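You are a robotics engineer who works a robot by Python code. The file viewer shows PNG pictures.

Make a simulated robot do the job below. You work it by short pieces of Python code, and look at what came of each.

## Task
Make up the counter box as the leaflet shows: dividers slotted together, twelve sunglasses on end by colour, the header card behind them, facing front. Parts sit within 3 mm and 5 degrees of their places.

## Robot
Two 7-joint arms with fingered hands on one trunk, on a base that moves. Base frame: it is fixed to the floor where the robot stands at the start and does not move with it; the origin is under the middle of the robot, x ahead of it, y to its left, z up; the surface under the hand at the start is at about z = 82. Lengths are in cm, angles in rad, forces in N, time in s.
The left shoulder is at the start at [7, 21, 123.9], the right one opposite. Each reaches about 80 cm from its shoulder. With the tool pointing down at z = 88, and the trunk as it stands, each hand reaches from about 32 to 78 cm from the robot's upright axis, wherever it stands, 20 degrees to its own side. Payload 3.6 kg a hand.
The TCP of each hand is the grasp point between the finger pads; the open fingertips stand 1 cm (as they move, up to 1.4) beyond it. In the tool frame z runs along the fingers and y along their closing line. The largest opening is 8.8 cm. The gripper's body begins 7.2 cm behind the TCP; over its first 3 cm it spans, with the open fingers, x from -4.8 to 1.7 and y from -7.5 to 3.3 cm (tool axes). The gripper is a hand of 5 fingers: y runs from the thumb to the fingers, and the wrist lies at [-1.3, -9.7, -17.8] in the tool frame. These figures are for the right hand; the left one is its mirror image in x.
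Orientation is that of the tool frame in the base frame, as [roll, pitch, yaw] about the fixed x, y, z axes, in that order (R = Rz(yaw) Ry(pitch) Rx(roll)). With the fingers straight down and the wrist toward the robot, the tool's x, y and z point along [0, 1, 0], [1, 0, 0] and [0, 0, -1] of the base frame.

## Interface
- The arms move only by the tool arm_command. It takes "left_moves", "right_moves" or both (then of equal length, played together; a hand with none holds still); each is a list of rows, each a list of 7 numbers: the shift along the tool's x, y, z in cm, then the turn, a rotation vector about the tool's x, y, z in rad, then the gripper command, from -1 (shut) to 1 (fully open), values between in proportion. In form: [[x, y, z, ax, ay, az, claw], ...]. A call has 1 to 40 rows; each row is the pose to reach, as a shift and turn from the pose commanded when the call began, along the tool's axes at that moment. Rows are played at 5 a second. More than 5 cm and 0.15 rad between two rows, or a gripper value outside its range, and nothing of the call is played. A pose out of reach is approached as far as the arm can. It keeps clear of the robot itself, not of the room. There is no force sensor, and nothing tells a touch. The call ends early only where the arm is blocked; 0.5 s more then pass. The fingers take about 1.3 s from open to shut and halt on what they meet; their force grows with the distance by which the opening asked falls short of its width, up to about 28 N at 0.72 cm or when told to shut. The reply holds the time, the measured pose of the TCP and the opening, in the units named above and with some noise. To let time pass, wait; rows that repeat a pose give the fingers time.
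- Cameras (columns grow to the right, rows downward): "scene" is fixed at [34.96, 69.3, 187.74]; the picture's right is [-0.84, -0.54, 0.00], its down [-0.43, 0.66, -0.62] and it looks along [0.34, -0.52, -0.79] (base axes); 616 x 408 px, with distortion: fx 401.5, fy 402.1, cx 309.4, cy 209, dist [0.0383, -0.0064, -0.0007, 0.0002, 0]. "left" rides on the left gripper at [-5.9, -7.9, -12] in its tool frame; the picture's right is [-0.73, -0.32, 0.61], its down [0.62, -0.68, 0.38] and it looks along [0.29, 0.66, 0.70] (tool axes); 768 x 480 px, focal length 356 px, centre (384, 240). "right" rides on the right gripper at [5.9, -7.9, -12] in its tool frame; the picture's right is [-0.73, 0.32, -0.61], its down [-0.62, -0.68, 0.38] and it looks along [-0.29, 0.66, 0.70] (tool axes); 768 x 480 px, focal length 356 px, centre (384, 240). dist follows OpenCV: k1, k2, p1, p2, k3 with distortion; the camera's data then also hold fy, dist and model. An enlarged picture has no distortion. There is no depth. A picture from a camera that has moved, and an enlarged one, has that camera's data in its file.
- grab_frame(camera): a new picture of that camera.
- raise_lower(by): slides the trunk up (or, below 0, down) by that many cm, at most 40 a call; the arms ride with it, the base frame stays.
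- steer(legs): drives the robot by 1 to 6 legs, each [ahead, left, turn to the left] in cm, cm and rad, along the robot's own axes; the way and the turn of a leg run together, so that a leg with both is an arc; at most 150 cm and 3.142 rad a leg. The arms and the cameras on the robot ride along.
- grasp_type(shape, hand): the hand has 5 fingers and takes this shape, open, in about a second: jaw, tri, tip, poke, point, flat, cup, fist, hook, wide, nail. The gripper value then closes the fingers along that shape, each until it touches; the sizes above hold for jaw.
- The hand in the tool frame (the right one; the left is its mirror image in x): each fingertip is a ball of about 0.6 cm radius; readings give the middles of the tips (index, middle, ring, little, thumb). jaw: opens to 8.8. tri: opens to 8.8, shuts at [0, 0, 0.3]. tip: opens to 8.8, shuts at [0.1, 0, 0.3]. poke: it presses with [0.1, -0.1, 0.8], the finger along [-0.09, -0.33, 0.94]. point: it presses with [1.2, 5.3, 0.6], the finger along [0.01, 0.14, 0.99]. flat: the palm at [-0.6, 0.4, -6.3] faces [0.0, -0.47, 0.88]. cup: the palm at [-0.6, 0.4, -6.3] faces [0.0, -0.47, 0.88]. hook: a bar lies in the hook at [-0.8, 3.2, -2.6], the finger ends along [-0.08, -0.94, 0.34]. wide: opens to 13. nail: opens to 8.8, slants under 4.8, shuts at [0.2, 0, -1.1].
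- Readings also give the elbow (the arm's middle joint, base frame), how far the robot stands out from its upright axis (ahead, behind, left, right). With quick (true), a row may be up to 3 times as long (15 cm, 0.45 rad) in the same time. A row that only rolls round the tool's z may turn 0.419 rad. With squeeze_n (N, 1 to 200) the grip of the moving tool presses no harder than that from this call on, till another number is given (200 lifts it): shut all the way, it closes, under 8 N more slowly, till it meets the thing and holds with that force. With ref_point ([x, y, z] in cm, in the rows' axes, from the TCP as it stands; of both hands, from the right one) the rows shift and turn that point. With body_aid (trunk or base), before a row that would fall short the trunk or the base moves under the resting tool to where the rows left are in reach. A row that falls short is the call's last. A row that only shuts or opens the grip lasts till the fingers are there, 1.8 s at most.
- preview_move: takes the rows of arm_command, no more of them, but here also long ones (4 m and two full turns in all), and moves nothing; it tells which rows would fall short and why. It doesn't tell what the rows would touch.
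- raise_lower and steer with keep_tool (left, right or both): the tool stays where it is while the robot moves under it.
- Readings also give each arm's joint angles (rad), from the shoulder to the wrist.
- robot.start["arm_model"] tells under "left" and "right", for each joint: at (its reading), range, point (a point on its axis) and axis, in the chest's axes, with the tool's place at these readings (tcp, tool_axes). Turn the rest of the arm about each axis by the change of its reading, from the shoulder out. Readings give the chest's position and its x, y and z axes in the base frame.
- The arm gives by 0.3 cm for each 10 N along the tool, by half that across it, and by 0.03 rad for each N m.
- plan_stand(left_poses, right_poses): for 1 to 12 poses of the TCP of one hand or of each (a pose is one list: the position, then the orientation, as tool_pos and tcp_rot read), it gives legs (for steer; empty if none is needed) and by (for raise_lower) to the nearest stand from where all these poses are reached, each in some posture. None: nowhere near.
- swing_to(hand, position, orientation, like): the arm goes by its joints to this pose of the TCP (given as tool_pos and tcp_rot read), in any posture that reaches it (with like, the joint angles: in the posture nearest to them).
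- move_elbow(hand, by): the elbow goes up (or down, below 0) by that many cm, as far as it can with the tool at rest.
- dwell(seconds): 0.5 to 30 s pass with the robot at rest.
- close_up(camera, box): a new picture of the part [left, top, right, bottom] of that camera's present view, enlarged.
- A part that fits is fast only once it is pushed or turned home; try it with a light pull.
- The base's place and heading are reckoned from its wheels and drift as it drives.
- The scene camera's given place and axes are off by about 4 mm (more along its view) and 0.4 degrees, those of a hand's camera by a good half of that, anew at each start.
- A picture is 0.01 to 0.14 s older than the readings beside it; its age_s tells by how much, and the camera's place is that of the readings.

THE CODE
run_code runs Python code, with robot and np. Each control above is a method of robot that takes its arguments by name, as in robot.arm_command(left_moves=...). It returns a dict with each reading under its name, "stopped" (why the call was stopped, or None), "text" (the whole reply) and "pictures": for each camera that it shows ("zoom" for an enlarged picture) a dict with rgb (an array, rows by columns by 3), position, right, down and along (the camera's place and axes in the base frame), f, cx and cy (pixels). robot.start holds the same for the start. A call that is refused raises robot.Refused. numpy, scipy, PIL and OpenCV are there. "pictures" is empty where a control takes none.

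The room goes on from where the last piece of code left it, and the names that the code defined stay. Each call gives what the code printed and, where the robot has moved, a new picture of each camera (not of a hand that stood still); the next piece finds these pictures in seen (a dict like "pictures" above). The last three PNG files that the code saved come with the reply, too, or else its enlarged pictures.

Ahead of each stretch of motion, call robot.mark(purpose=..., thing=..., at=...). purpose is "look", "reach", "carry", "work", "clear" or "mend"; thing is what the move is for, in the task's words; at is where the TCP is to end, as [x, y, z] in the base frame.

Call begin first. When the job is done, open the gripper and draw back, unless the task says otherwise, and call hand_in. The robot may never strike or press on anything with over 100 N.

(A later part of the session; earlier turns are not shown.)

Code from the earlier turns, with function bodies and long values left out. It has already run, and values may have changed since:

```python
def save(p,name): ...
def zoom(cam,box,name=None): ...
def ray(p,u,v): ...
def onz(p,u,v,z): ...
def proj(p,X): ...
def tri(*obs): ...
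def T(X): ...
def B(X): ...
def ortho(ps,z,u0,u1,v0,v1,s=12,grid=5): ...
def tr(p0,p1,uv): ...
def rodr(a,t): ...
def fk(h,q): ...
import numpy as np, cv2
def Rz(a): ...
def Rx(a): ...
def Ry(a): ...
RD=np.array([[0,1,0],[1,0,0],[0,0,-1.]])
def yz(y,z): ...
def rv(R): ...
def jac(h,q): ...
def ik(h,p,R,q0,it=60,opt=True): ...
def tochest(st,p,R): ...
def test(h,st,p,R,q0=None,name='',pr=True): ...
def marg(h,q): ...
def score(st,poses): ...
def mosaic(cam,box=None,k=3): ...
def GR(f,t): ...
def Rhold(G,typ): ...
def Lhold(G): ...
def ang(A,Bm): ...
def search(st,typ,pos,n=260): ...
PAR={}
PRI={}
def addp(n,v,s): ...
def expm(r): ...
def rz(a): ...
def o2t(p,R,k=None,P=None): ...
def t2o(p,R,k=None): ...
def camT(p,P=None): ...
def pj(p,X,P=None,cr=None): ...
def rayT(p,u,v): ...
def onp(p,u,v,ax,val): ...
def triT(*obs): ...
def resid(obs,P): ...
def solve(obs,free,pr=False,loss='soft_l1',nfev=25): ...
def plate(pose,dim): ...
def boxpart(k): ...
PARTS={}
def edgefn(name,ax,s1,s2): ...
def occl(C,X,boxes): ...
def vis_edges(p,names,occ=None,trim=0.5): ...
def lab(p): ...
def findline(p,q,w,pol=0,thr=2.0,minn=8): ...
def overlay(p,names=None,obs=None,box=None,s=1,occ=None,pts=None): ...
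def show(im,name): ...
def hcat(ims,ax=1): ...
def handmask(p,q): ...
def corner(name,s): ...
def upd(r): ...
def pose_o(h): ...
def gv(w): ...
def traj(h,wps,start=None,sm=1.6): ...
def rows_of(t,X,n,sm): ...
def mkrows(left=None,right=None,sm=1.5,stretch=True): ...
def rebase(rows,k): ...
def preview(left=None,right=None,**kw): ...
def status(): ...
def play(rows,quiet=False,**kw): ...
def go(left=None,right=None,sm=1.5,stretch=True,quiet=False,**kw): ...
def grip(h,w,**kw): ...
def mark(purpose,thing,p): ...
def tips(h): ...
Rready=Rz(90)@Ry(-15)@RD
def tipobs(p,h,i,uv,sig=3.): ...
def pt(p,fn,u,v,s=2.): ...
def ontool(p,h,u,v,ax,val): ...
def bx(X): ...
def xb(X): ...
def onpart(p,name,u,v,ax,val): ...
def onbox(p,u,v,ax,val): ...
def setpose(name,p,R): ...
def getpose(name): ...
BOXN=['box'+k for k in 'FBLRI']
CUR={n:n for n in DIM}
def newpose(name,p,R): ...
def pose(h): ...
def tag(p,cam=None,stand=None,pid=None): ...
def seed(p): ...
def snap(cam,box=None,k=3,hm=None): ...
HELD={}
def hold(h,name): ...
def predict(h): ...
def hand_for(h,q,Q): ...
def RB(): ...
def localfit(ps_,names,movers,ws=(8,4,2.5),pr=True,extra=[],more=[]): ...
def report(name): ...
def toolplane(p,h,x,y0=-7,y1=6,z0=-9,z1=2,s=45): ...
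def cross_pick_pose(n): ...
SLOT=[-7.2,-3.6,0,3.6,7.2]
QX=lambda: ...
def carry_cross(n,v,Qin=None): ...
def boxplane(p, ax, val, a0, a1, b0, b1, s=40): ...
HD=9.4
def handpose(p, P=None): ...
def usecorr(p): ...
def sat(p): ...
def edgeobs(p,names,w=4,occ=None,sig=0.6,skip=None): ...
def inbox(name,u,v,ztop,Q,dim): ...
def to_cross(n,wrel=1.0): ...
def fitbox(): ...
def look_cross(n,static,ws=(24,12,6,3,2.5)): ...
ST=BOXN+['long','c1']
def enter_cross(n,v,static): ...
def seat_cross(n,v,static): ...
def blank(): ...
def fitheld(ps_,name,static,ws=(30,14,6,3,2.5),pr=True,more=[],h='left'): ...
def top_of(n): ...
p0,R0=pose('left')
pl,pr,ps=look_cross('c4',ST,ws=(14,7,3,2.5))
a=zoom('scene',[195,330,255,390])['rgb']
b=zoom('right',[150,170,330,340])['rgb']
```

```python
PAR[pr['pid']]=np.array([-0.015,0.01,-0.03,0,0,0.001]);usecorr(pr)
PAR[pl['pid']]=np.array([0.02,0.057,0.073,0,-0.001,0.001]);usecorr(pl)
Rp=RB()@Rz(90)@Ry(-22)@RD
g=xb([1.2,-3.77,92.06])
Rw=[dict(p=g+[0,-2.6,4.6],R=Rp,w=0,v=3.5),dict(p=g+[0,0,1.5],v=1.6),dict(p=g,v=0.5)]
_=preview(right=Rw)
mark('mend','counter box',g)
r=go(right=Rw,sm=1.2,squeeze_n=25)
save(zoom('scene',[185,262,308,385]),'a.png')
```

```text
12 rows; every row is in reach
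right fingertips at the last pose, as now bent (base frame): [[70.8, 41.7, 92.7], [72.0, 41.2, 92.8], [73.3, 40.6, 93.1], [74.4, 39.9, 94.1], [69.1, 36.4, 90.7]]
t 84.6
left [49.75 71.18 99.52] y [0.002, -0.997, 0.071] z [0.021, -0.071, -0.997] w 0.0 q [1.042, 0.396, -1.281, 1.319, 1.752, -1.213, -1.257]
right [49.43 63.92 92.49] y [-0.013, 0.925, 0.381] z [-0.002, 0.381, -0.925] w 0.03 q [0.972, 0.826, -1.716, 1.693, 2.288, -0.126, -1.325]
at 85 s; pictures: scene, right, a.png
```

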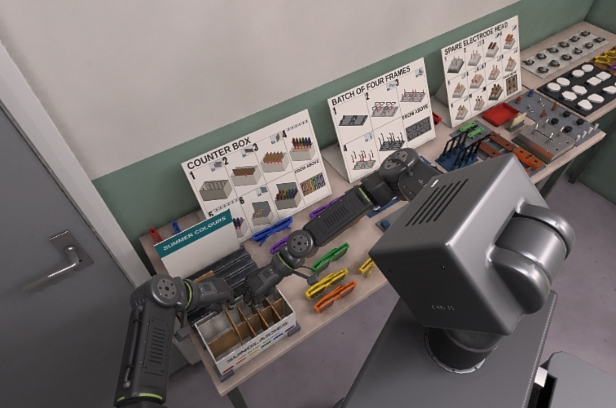

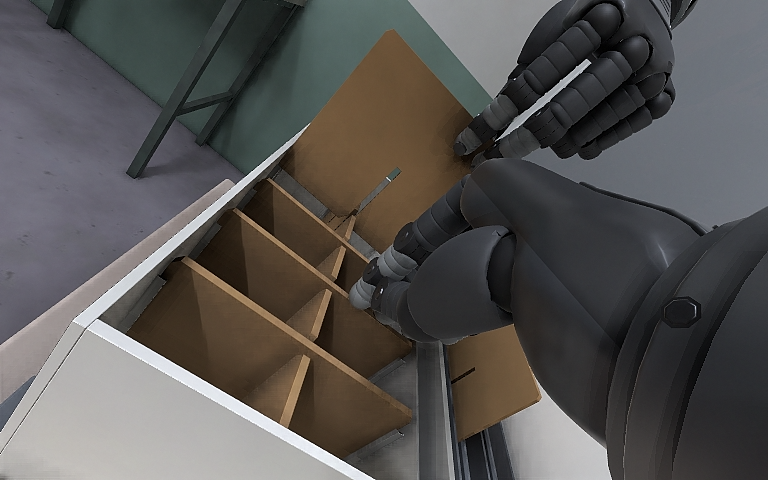

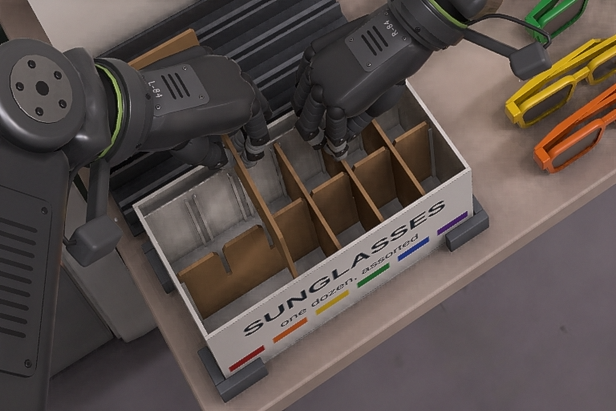

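```python
pL,RL=pose('left');pR,RR=pose('right')
r=go([dict(p=pL+[0,0,1.0],v=0.3)],[dict(p=pR+[0,0,-0.2],v=0.1)],sm=1.0)
pl=snap('left',[300,150,768,480],2.5);ps=snap('scene',[185,262,308,385],5)
show(hcat([overlay(pl,BOXN,s=0.6),overlay(ps,BOXN)]),'a.png');save(zoom('left',[400,330,528,410]),'b.png')
```

```text
t 86.2
left [ 49.77  71.3  101.24] y [0.002, -0.997, 0.072] z [0.023, -0.072, -0.997] w 0.0 q [1.061, 0.403, -1.267, 1.342, 1.758, -1.232, -1.232]
right [49.36 64.02 92.46] y [-0.013, 0.925, 0.379] z [0.002, 0.379, -0.925] w 0.03 q [0.963, 0.819, -1.707, 1.682, 2.288, -0.131, -1.33]
at 86 s; pictures: scene, left, a.png, b.png
```

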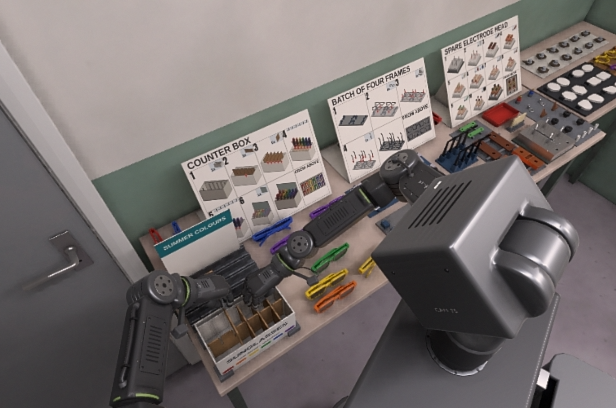

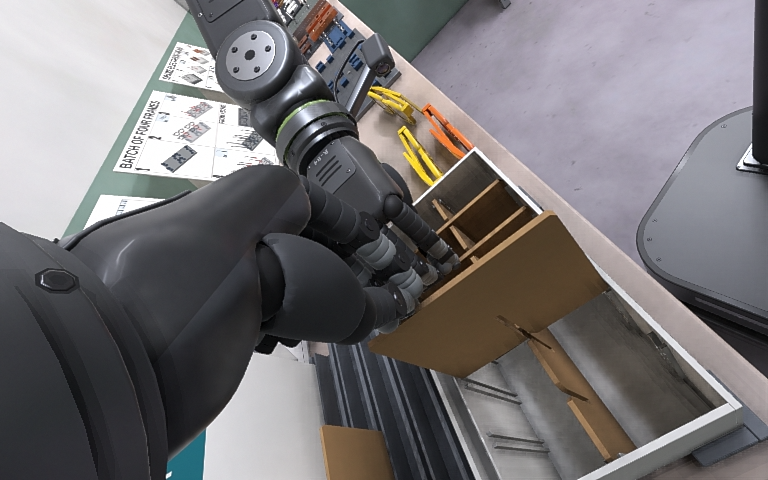

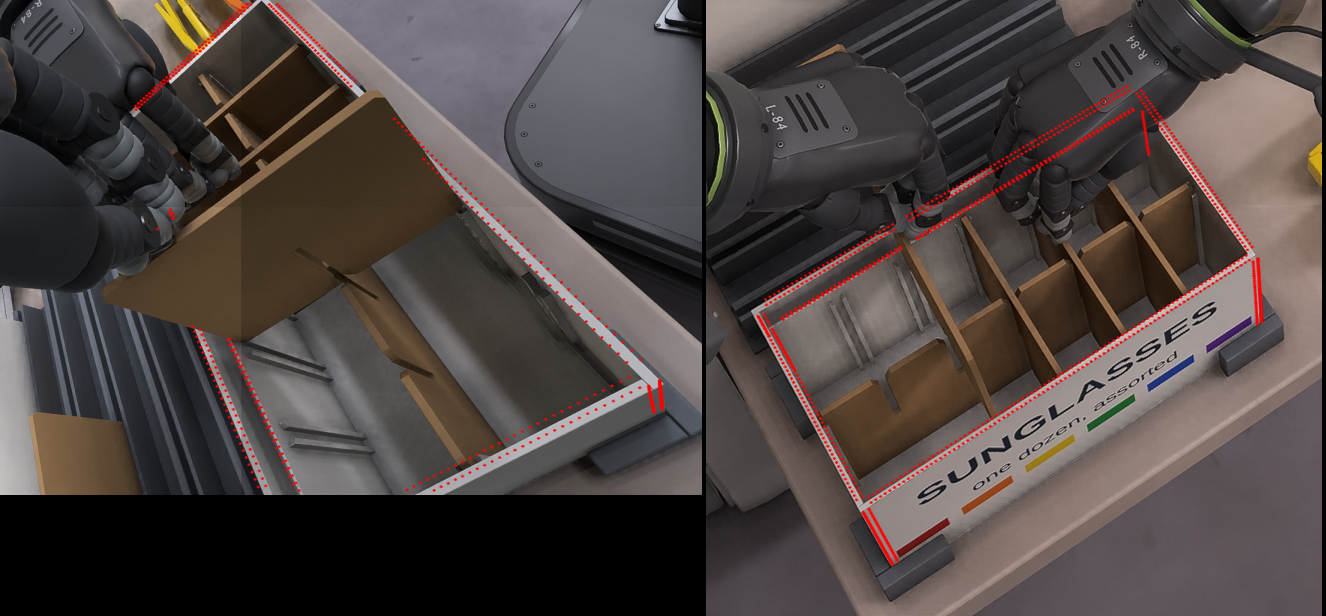

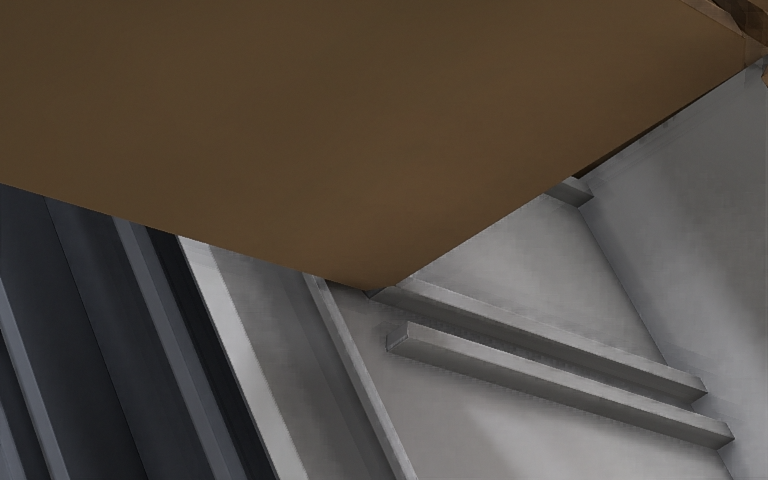

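```python
pr=snap('right',[60,0,500,480],2.5)
newpose('c4',xb([-0.42,3.6,100.25]),QX()@rz(-0.04))
En=fitheld([pl,pr,ps],'c4',ST,ws=(14,7,3,2.5),h=None);report('c4')
show(hcat([overlay(pl,ST+['c4'],En,s=0.6),overlay(pr,ST+['c4'],En,s=0.55)]),'a.png')
status();print(bx(tips('right')),bx(tips('left')))
```

```text
edges [('left', 11, 5), ('right', 7, 2), ('scene', 12, 5)] rms 0.38 [[-0.093, -0.047, -0.078, 0.0, -0.002, 0.001], [0.026, -0.128, 0.218, 0.001, -0.001, 0.001]] [48.007, 67.644, 0.017]
c4 bottom ends [ 4.75  3.27 90.84] [-5.61  3.69 90.85] top ends [  4.77   3.45 100.23] [ -5.58   3.87 100.24] sd [0.016, 0.01, 0.016, 0.002, 0.001, 0.002]
left [ 49.75  71.3  101.32] y [0.002, -0.997, 0.071] z [0.024, -0.071, -0.997] w 0.0 q [1.061, 0.403, -1.267, 1.342, 1.758, -1.232, -1.232]
right [49.34 64.21 92.43] y [-0.015, 0.925, 0.379] z [-0.0, 0.379, -0.925] w 0.03 q [0.963, 0.819, -1.707, 1.682, 2.288, -0.131, -1.33]
[[ 0.85 -3.34 92.13]
 [ 2.17 -3.35 92.39]
 [ 3.65 -3.27 92.47]
 [ 4.9  -3.46 93.53]
 [ 1.42 -3.07 92.69]] [[  1.     3.03 101.  ]
 [  2.55   3.8  101.33]
 [  3.8    4.36 106.81]
 [  4.81   4.31 107.21]
 [  1.7    3.44 101.26]]
at 86 s; pictures: a.png
```

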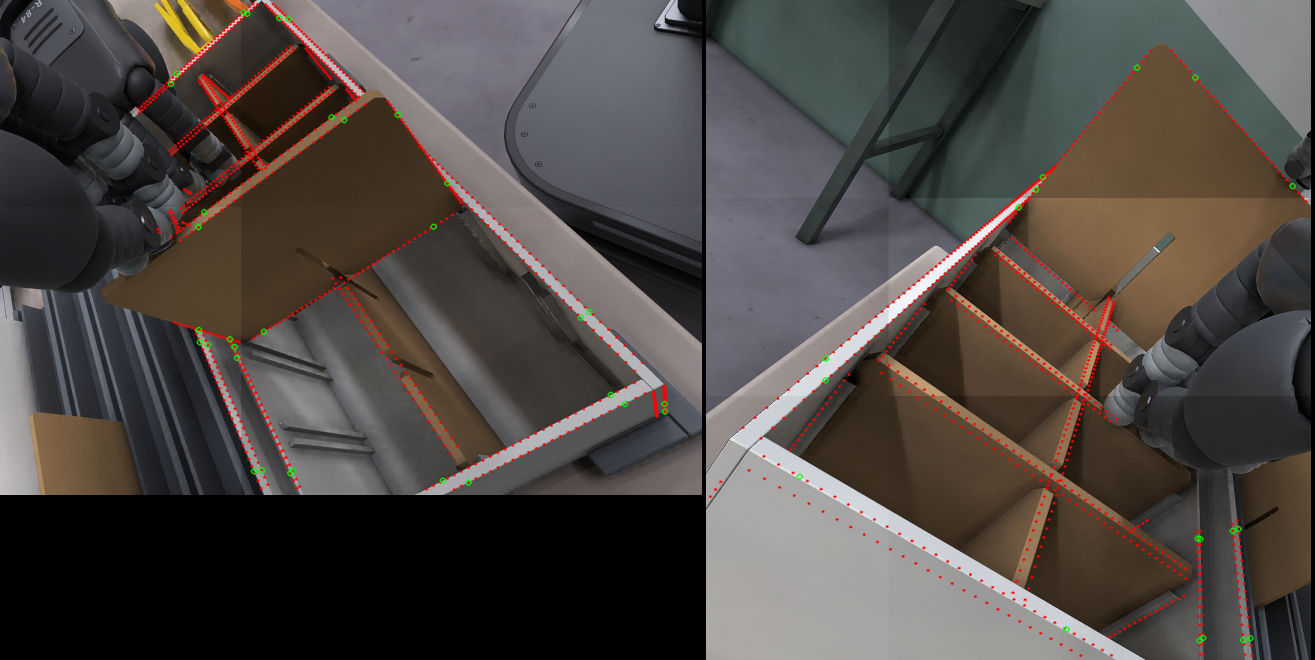

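```python
PAR[pr['pid']]=np.array([-0.015,0.01,-0.03,0,0,0.001]);usecorr(pr)
q,Q=getpose(CUR['c4'])
gL=q+Q@[0,2.8,-1.25];RL=Q@Ry(-4)@RD
pL,_=pose('left')
RR=RB()@Rz(96)@Ry(-20)@RD
gR=xb([-5.0,4.78,99.3])-RR@[-0.9,2.1,0.3];print(bx(gL),bx(gR))
pR,_=pose('right')
Lw=[dict(p=gL+[0,0,2.4],R=RL,w=1.6,v=1),dict(wait=1.5),dict(p=gL,v=1.0)]
Rw=[dict(p=pR+[0,-0.6,3],v=1.5),dict(p=[gR[0],pR[1]-0.5,101.2],R=RR,w=3.0,v=3),dict(p=gR+[0,0,2.9],v=2.5),dict(p=gR,v=1.2)]
_=preview(Lw,Rw,sm=1.2);blank()
```

```text
[ 2.39  3.53 98.98] [-5.68  2.62 98.86]
12 rows; every row is in reach
left fingertips at the last pose, as now bent (base frame): [[72.8, 45.0, 98.3], [74.6, 45.1, 98.6], [76.1, 45.2, 104.0], [77.0, 44.8, 104.4], [73.6, 45.1, 98.5]]
right fingertips at the last pose, as now bent (base frame): [[65.7, 47.7, 98.0], [67.0, 47.3, 98.2], [68.4, 47.0, 98.3], [69.6, 46.5, 99.3], [66.3, 47.8, 98.5]]
at 86 s; pictures: scene, z.png
```

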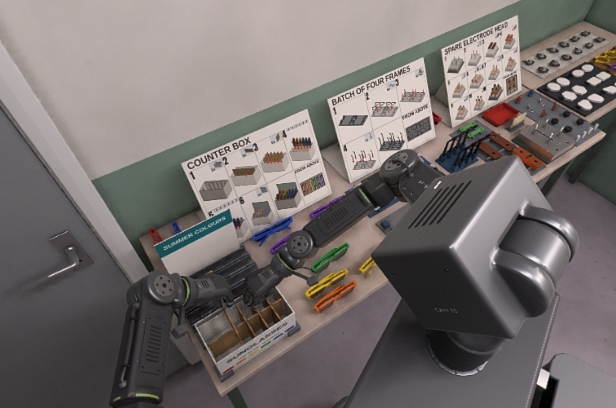

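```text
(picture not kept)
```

```python
Rw=[dict(p=pR+[0,-0.6,3.4],v=1.5),dict(p=[gR[0],pR[1]-0.5,101.7],R=RR,w=3.0,v=3),dict(p=gR+[0,0,3.3],v=2.5),dict(p=gR+[0,0,0.4],v=1.2)]
mark('mend','cross divider',gL)
r=go(Lw,Rw,sm=1.2)
print(bx(tips('right')),bx(tips('left')))
save(zoom('scene',[185,262,308,385]),'a.png')
```

```text
t 89.4
left [50.34 71.22 98.61] y [-0.024, -0.996, 0.091] z [-0.007, -0.09, -0.996] w 1.51 q [1.082, 0.354, -1.354, 1.211, 1.852, -1.21, -1.344]
right [42.25 70.01 98.55] y [-0.112, 0.934, 0.339] z [-0.049, 0.336, -0.941] w 3.02 q [1.513, 0.56, -2.257, 1.929, 2.505, 0.183, -1.159]
[[ -6.35   4.5   99.03]
 [ -4.93   4.62  98.93]
 [ -3.67   4.64  99.27]
 [ -2.36   4.66 100.22]
 [ -5.56   0.52  97.57]] [[  1.58   2.14  98.42]
 [  3.04   2.1   98.36]
 [  4.49   4.53 103.2 ]
 [  5.49   4.54 103.62]
 [  2.51   4.94  98.13]]
at 89 s; pictures: scene, right, left, a.png
```

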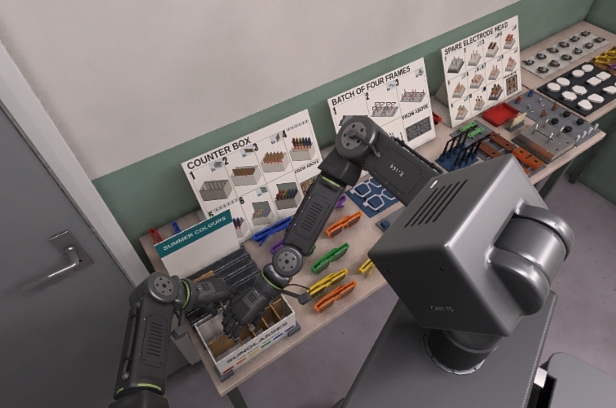

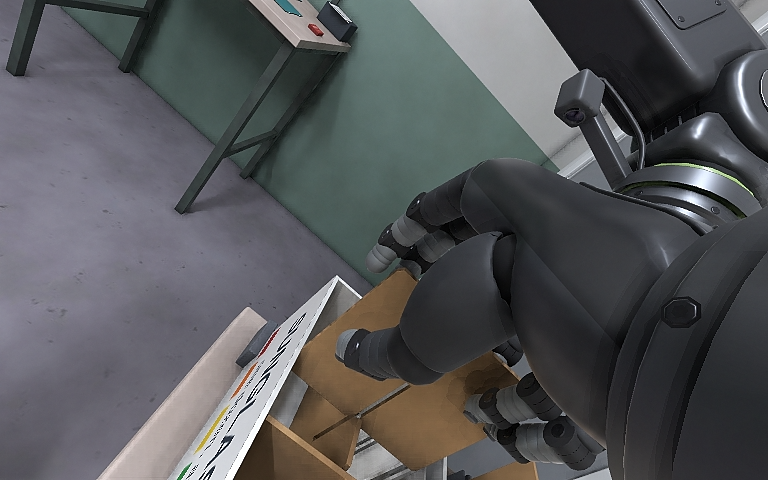

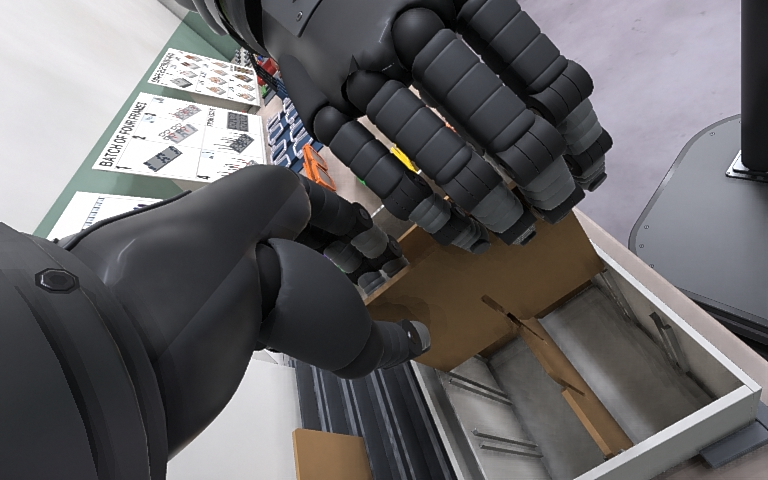

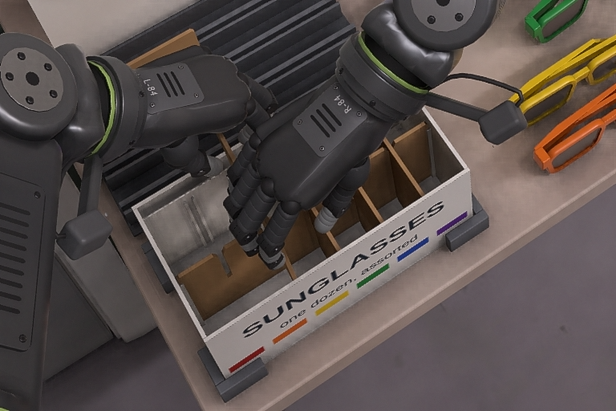

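```python
grip('left',0,squeeze_n=28,quiet=True)
def twist(dl,dr):
    pL,_=pose('left');pR,_=pose('right');vv=RB()[:,1]
    r=go([dict(p=pL+dl*vv,v=0.12)],[dict(p=pR-dr*vv,v=0.15)],sm=1.0)
    print(bx(tips('right'))[1:3],bx(tips('left'))[[0,1,4]])
    save(zoom('left',[400,320,528,400]),'a.png');save(zoom('left',[540,230,668,310]),'b.png')
twist(0.35,0.55)
```

```text
t 92.6
left [50.39 71.29 98.62] y [-0.025, -0.996, 0.091] z [-0.004, -0.09, -0.996] w 0.0 q [1.082, 0.354, -1.351, 1.204, 1.852, -1.215, -1.353]
right [42.27 69.63 98.59] y [-0.114, 0.934, 0.339] z [-0.05, 0.336, -0.941] w 3.1 q [1.513, 0.574, -2.258, 1.939, 2.496, 0.182, -1.161]
[[-5.03  4.27 99.02]
 [-3.68  4.41 99.33]] [[ 1.7   3.06 98.31]
 [ 3.08  3.   98.34]
 [ 2.42  3.89 98.36]]
at 93 s; pictures: scene, right, left, a.png, b.png
```

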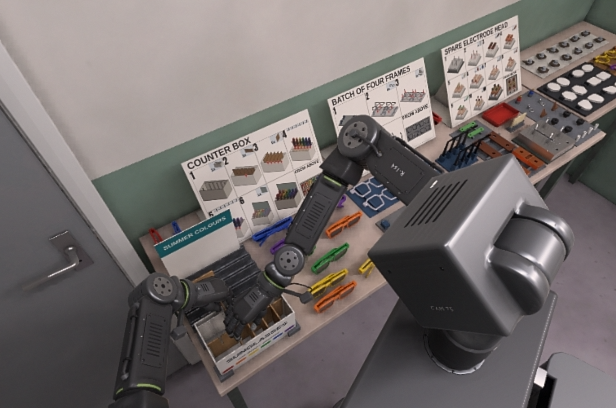

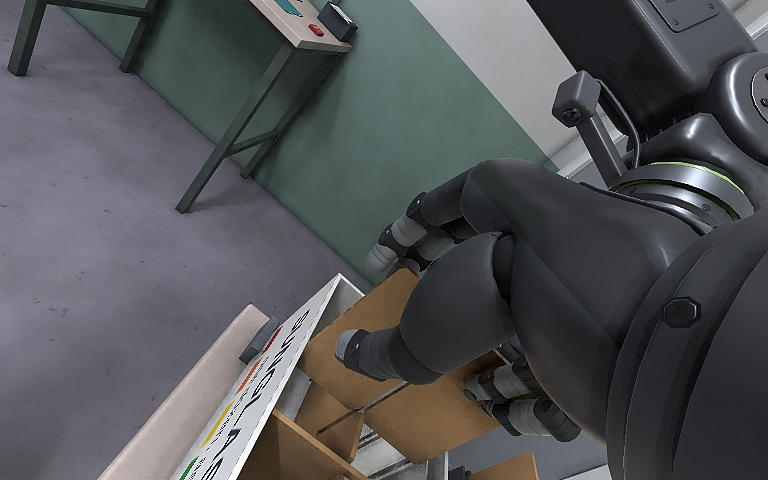

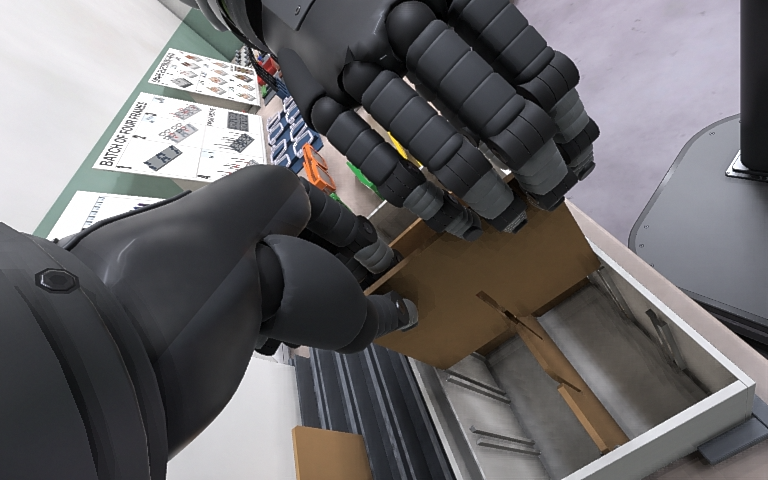

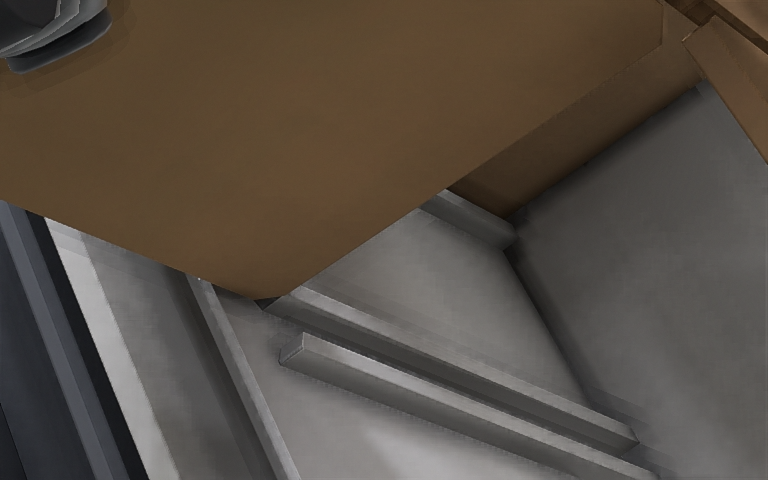

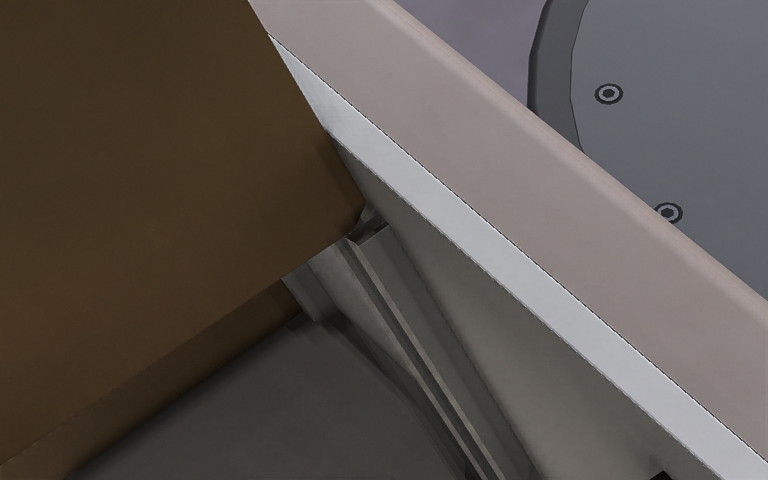

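```python
def meas_c4():
    pl=snap('left',[340,200,768,480],2.5);ps=snap('scene',[185,262,308,385],5)
    occ=ST+['c4'];PRI['box']=(PAR['box'].copy(),np.array([.1,.1,.005]))
    for w in (10,5,2.5):
        Es=edgeobs(pl,BOXN,w,occ=occ,sig=max(.6,w/5))+edgeobs(ps,BOXN,max(2,w/3),occ=occ);solve(Es,[pl['pid'],'box'])
    usecorr(pl)
    n=newpose('c4',*getpose(CUR['c4']));PRI[n]=(PAR[n].copy(),np.array([.1,.3,.1,.05,.05,.05]))
    for w in (14,7,3):
        Eh=edgeobs(pl,['c4'],w,occ=occ,sig=max(.6,w/5))+edgeobs(ps,['c4'],max(2,w/3),occ=occ,sig=max(.6,w/5));rr=solve(Eh,[n])
    print(len(Eh),'rms %.2f'%np.sqrt(np.mean(rr**2)),PAR['box'].round(3).tolist());report('c4')
    show(hcat([overlay(pl,occ,Eh+Es,s=0.6),overlay(ps,occ,Eh+Es)]),'c.png');return pl
pl=meas_c4()
twist(0.25,0.3);pl=meas_c4()
```

```text
5 rms 0.24 [48.112, 67.648, 0.019]
c4 bottom ends [ 4.75  3.29 90.86] [-5.61  3.7  90.84] top ends [  4.74   3.38 100.25] [ -5.62   3.78 100.23] sd [0.018, 0.017, 0.099, 0.003, 0.003, 0.002]
t 94.0
left [50.53 71.65 98.6 ] y [-0.02, -0.996, 0.092] z [-0.006, -0.092, -0.996] w 0.0 q [1.082, 0.358, -1.347, 1.201, 1.854, -1.218, -1.356]
right [42.26 69.37 98.53] y [-0.117, 0.934, 0.338] z [-0.052, 0.334, -0.941] w 3.11 q [1.506, 0.583, -2.257, 1.937, 2.487, 0.176, -1.161]
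[[-5.04  3.93 98.95]
 [-3.75  4.11 99.17]] [[ 1.81  3.31 98.32]
 [ 3.17  3.41 98.28]
 [ 2.46  4.23 98.33]]
4 rms 0.67 [48.093, 67.638, 0.021]
c4 bottom ends [ 4.95  3.73 90.83] [-5.41  3.65 90.75] top ends [  4.88   3.73 100.23] [ -5.49   3.65 100.14] sd [0.022, 0.061, 0.06, 0.004, 0.009, 0.003]
at 94 s; pictures: scene, a.png, b.png, c.png
```

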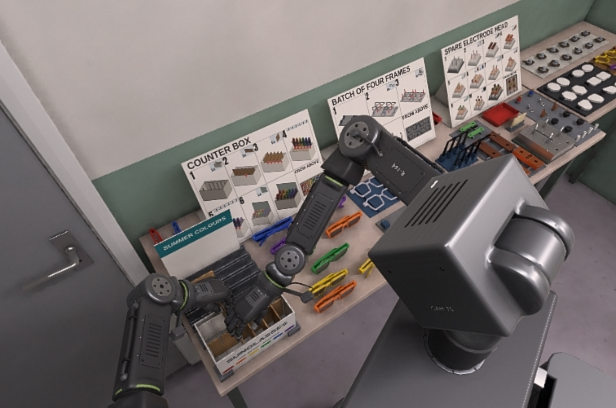

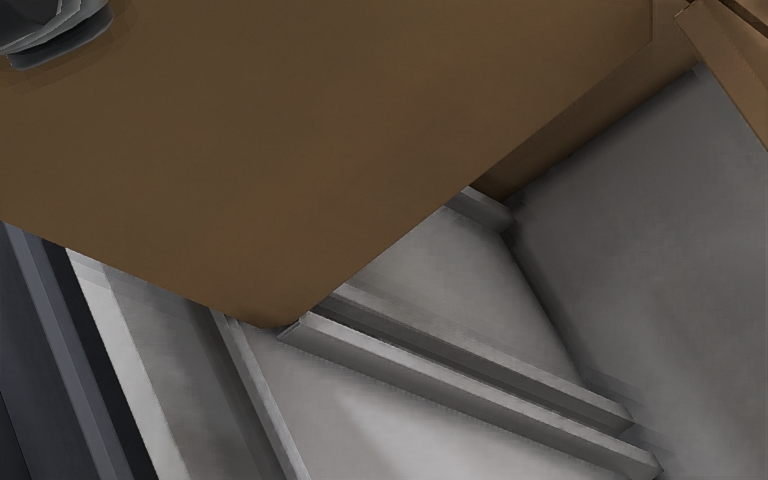

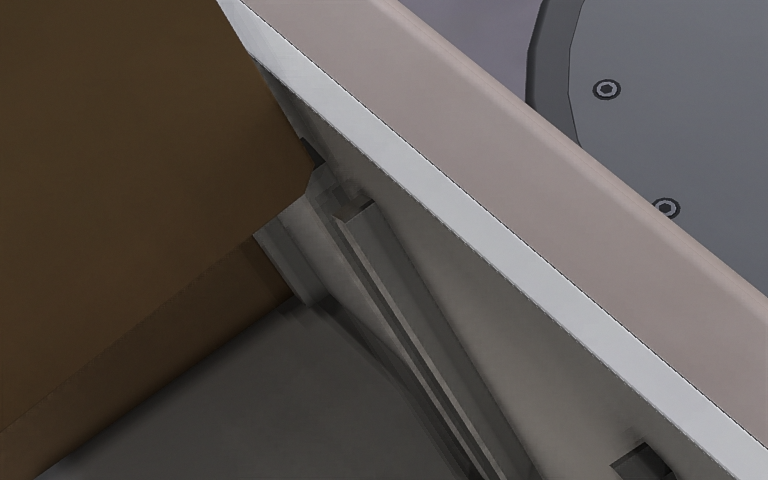

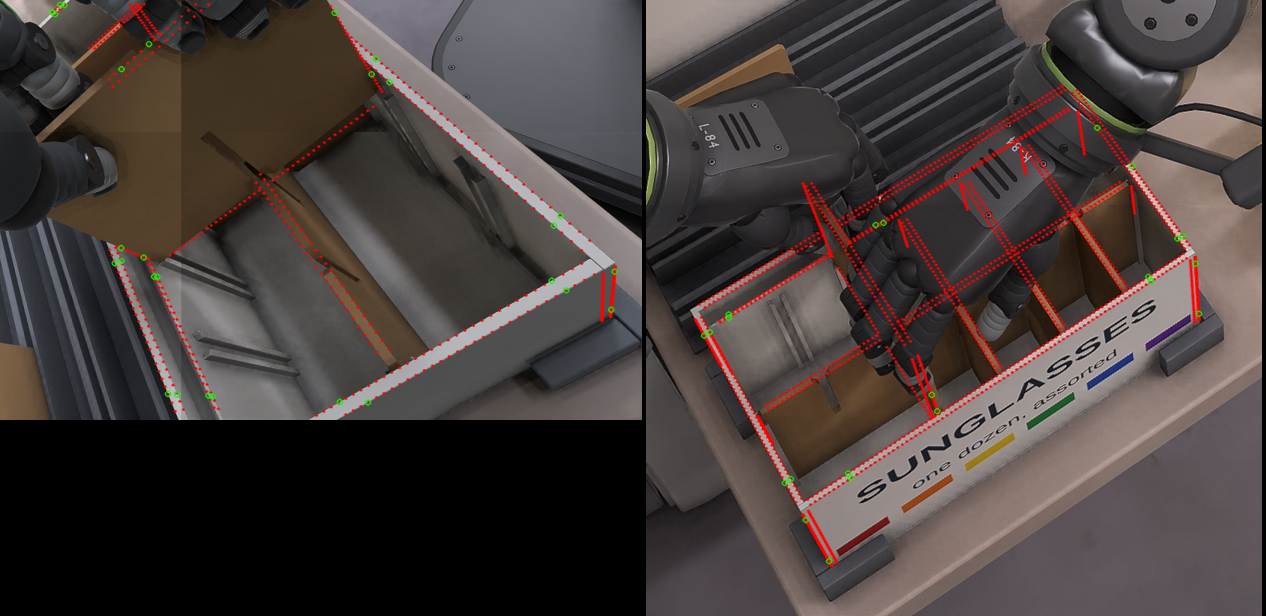

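```python
pr=snap('right',[160,230,560,480],3);pr['hm']='half'
save(zoom('right',[250,330,378,410]),'a.png')
pl=snap('left',[340,150,768,480],2.5)
show(overlay(pr,[],s=0.8),'b.png')
save(zoom('left',[560,230,640,300]),'c.png')
```

```text
at 94 s; pictures: a.png, b.png, c.png
```

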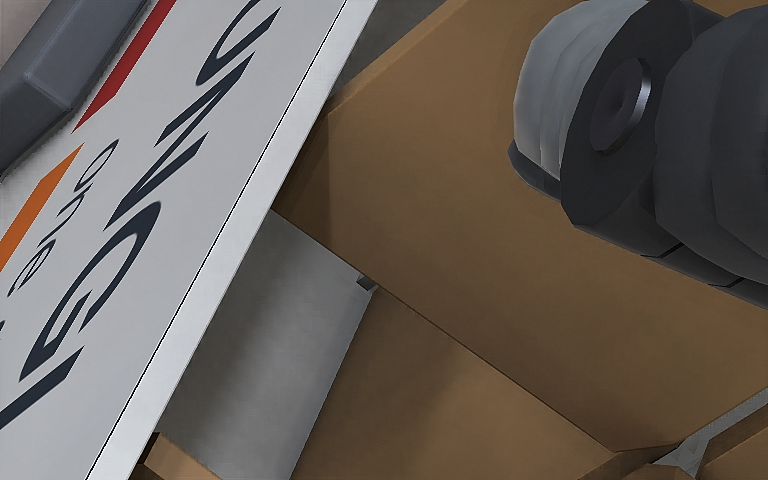

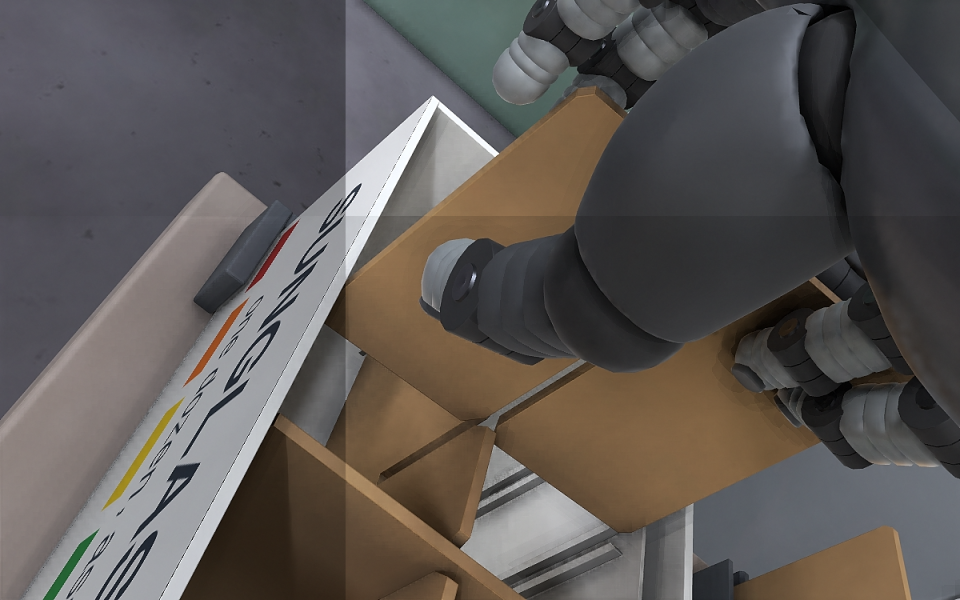

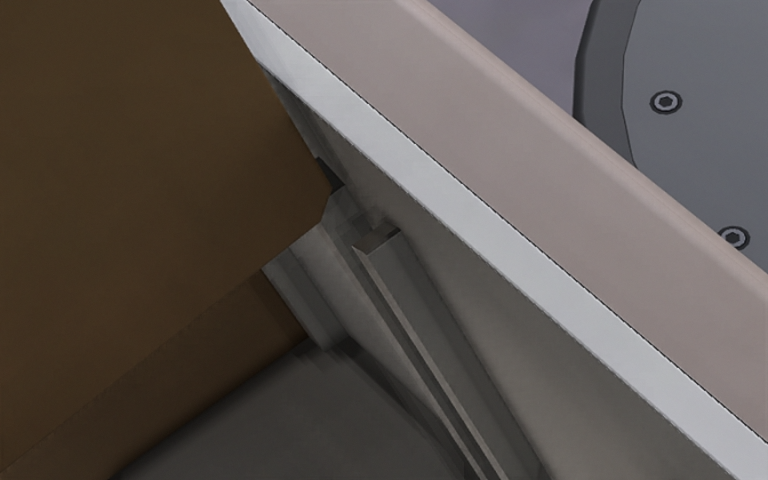

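```python
pL,_=pose('left');pR,_=pose('right');vv=RB()[:,1]
r=go([dict(p=pL-0.3*vv,v=0.2),dict(p=pL-0.3*vv+[0,0,0.8],v=0.3)],[dict(p=pR+1.2*vv,v=0.6)],sm=1.0,stretch=False)
q,Q=getpose(CUR['c4']);newpose('c4',xb([-0.4,3.45,101.0]),QX())
pl=meas_c4();print(PAR[pl['pid']].round(3).tolist())
save(zoom('left',[400,320,528,400]),'a.png');save(zoom('left',[540,230,668,310]),'b.png')
```

```text
t 96.0
left [50.33 71.37 99.43] y [-0.026, -0.996, 0.087] z [-0.007, -0.087, -0.996] w 0.0 q [1.091, 0.361, -1.344, 1.222, 1.852, -1.225, -1.333]
right [42.25 70.6  98.44] y [-0.114, 0.934, 0.338] z [-0.05, 0.335, -0.941] w 3.1 q [1.51, 0.543, -2.255, 1.915, 2.501, 0.185, -1.147]
3 rms 0.08 [48.091, 67.636, 0.02]
c4 bottom ends [ 4.96  3.67 91.68] [-5.41  3.71 91.54] top ends [  4.83   3.49 101.07] [ -5.54   3.54 100.93] sd [0.041, 0.02, 0.1, 0.006, 0.004, 0.005]
[-0.107, -0.009, 0.048, 0.001, -0.002, 0.0]
at 96 s; pictures: scene, right, left, c.png, a.png, b.png
```

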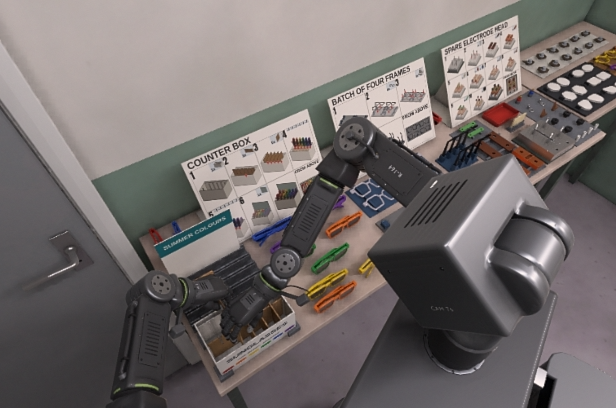

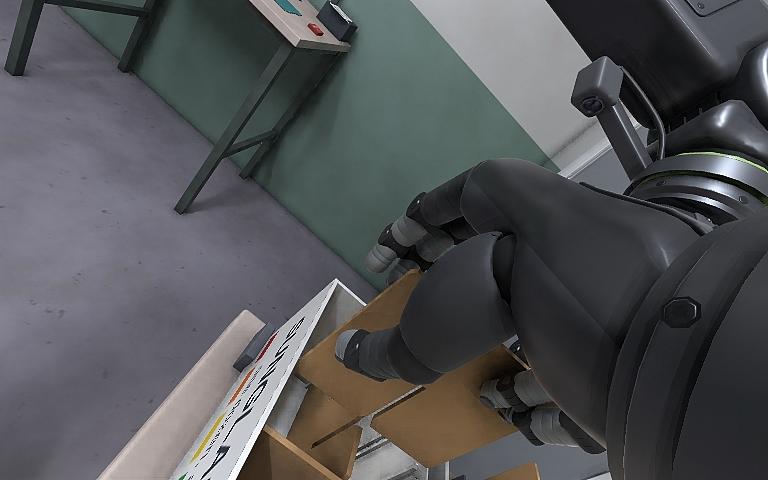

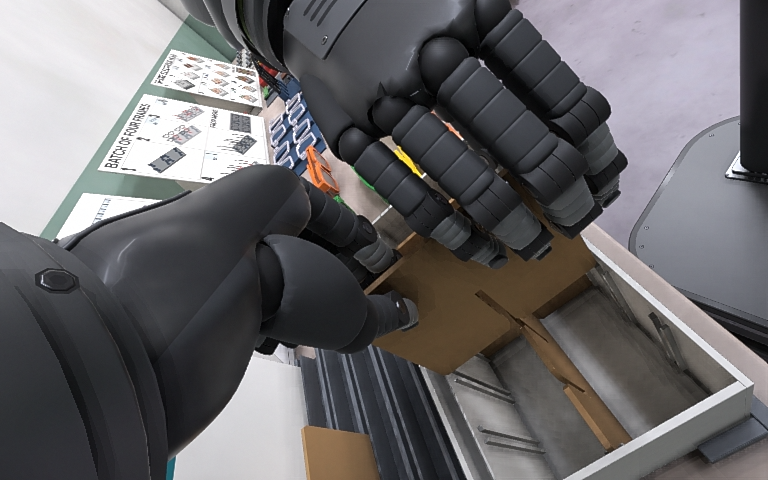

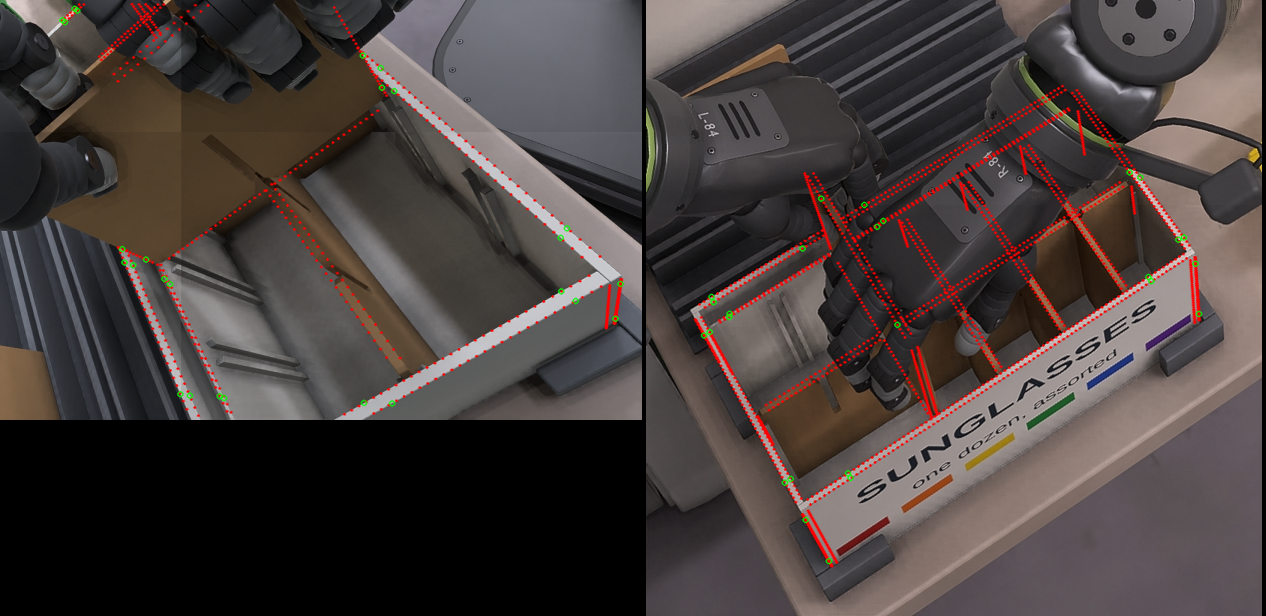

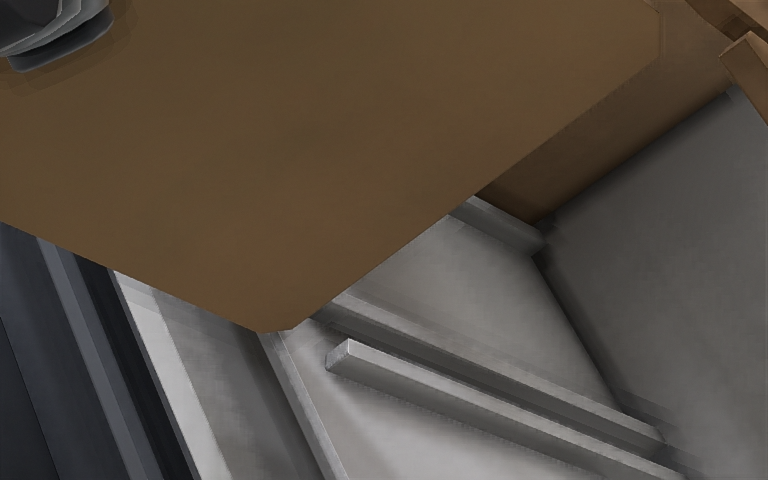

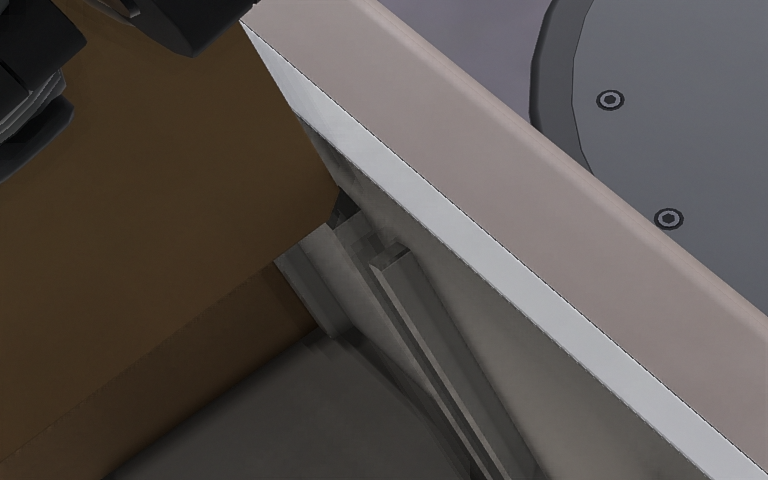

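```python
pR,_=pose('right');mark('clear','cross divider',[52,44.9,100.5])
r=go(right=[dict(p=pR+[0,0,4.6],v=2),dict(p=pR+[0,-9,4.6],v=4),dict(p=[52,44.9,100.5],R=Rready,w=4.6)])
hold('left','c4')
pl,pr,ps=look_cross('c4',ST,ws=(20,14,7,3,2.5));hold('left','c4');print(HELD['left'])
```

```text
t 98.9
left [50.59 71.37 99.57] y [-0.023, -0.996, 0.089] z [-0.006, -0.089, -0.996] w 0.0 q [1.091, 0.36, -1.342, 1.216, 1.852, -1.225, -1.337]
right [ 51.81  44.71 100.76] y [-0.002, 0.966, 0.259] z [-0.004, 0.259, -0.966] w 4.5 q [1.395, 1.398, -2.004, 1.951, 2.45, -0.449, -1.47]
edges [('left', 11, 4), ('right', 10, 4), ('scene', 12, 4)] rms 0.35 [[-0.043, -0.035, 0.066, -0.0, -0.001, 0.001], [0.01, -0.034, -0.072, 0.001, -0.0, 0.0]] [48.089, 67.635, 0.019]
c4 bottom ends [ 4.95  3.63 91.79] [-5.41  3.5  91.64] top ends [  4.83   3.48 101.18] [ -5.54   3.35 101.04] sd [0.017, 0.012, 0.015, 0.002, 0.002, 0.002]
('c4', array([-2.82,  0.52, -1.61]), array([[ 0.06,  1.  , -0.02],
       [ 0.99, -0.05,  0.11],
       [ 0.1 , -0.02, -0.99]]))
at 99 s; pictures: scene, right, a.png
```

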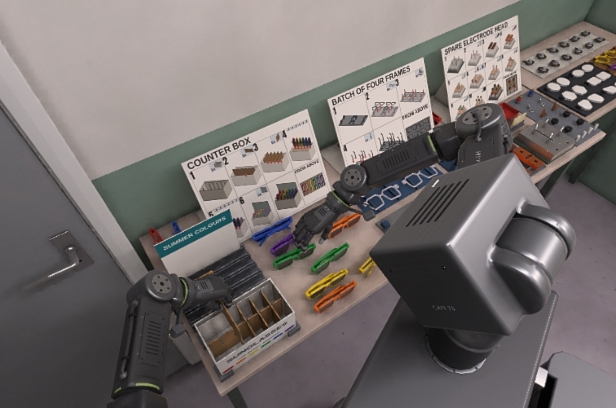

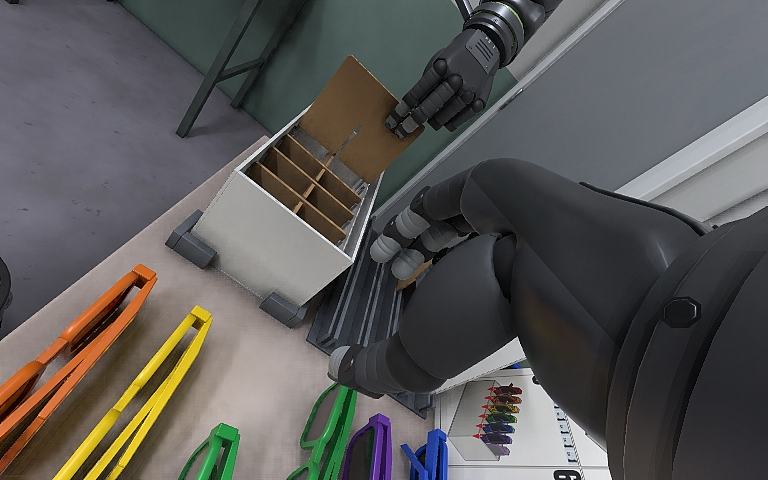

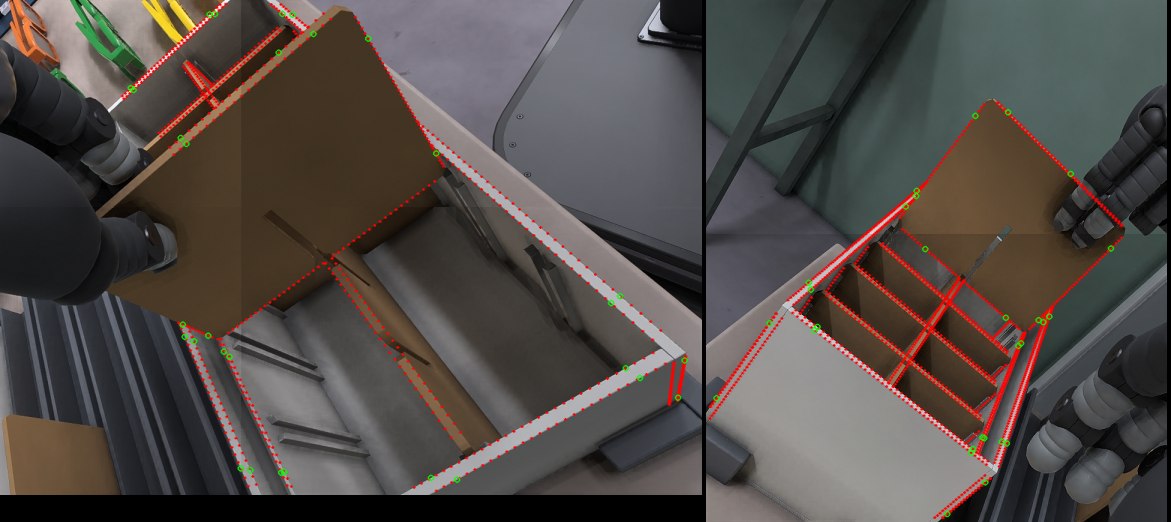

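```python
def align_cross(n,v,static,zb=91.4):
    hold('left',n);q,Q=getpose(CUR[n])
    w1=hand_for('left',xb([-0.38,v,min(q[2],92.8+HD)]),QX());w1.update(v=0.5,a=0.04)
    w2=hand_for('left',xb([-0.38,v,zb+HD]),QX());w2.update(v=0.5)
    r=go([w1,w2],sm=1.0);predict('left')
    return look_cross(n,static,ws=(12,6,3,2.5))
def err_of(n,v):
    R,c,h=PARTS[n](PAR);return max(abs(bx(c+R@[0,s*h[1],-h[2]])[1]-v) for s in(1,-1))
def dip_cross(n,v,static):
    hold('left',n);q,Q=getpose(CUR[n])
    w1=hand_for('left',xb([-0.38,v,q[2]]),QX());w1.update(v=0.2,a=0.01)
    w2=hand_for('left',xb([-0.38,v,90.5+HD]),QX());w2.update(v=0.35)
    r=go([w1,w2],sm=1.0);predict('left')
    return look_cross(n,static,ws=(12,6,3,2.5))
mark('carry','cross divider',xb([2.4,3.6,90.2]))
pl,pr,ps=align_cross('c4',SLOT[3],ST)
if err_of('c4',SLOT[3])<0.2: pl,pr,ps=dip_cross('c4',SLOT[3],ST)
```

```text
t 100.6
left [50.37 71.42 99.01] y [-0.032, -0.994, 0.104] z [-0.018, -0.103, -0.995] w 0.0 q [1.082, 0.349, -1.335, 1.183, 1.869, -1.244, -1.368]
right [ 51.87  44.76 100.83] y [-0.002, 0.966, 0.26] z [-0.002, 0.26, -0.966] w 4.5 q [1.396, 1.398, -2.005, 1.953, 2.449, -0.447, -1.466]
edges [('left', 11, 4), ('right', 10, 4), ('scene', 12, 3)] rms 0.35 [[-0.008, -0.003, 0.037, 0.0, -0.001, 0.002], [0.014, -0.028, -0.071, 0.002, -0.0, 0.0]] [48.09, 67.636, 0.02]
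c4 bottom ends [ 4.79  3.57 91.36] [-5.57  3.66 91.35] top ends [  4.78   3.57 100.76] [ -5.58   3.65 100.74] sd [0.017, 0.012, 0.015, 0.002, 0.002, 0.002]
t 102.1
left [50.38 71.65 98.24] y [-0.025, -0.994, 0.107] z [-0.02, -0.107, -0.994] w 0.0 q [1.07, 0.344, -1.335, 1.164, 1.864, -1.237, -1.381]
right [ 51.88  44.76 100.82] y [-0.002, 0.965, 0.261] z [-0.002, 0.261, -0.965] w 4.5 q [1.396, 1.398, -2.005, 1.953, 2.447, -0.447, -1.466]
edges [('left', 11, 4), ('right', 10, 4), ('scene', 12, 4)] rms 0.34 [[-0.078, 0.014, 0.036, 0.0, -0.001, 0.001], [0.017, -0.017, -0.07, 0.002, -0.001, 0.0]] [48.069, 67.635, 0.02]
c4 bottom ends [ 4.81  3.66 90.53] [-5.56  3.66 90.54] top ends [ 4.82  3.73 99.93] [-5.55  3.73 99.93] sd [0.016, 0.012, 0.014, 0.002, 0.002, 0.002]
at 102 s; pictures: scene, left, a.png
```

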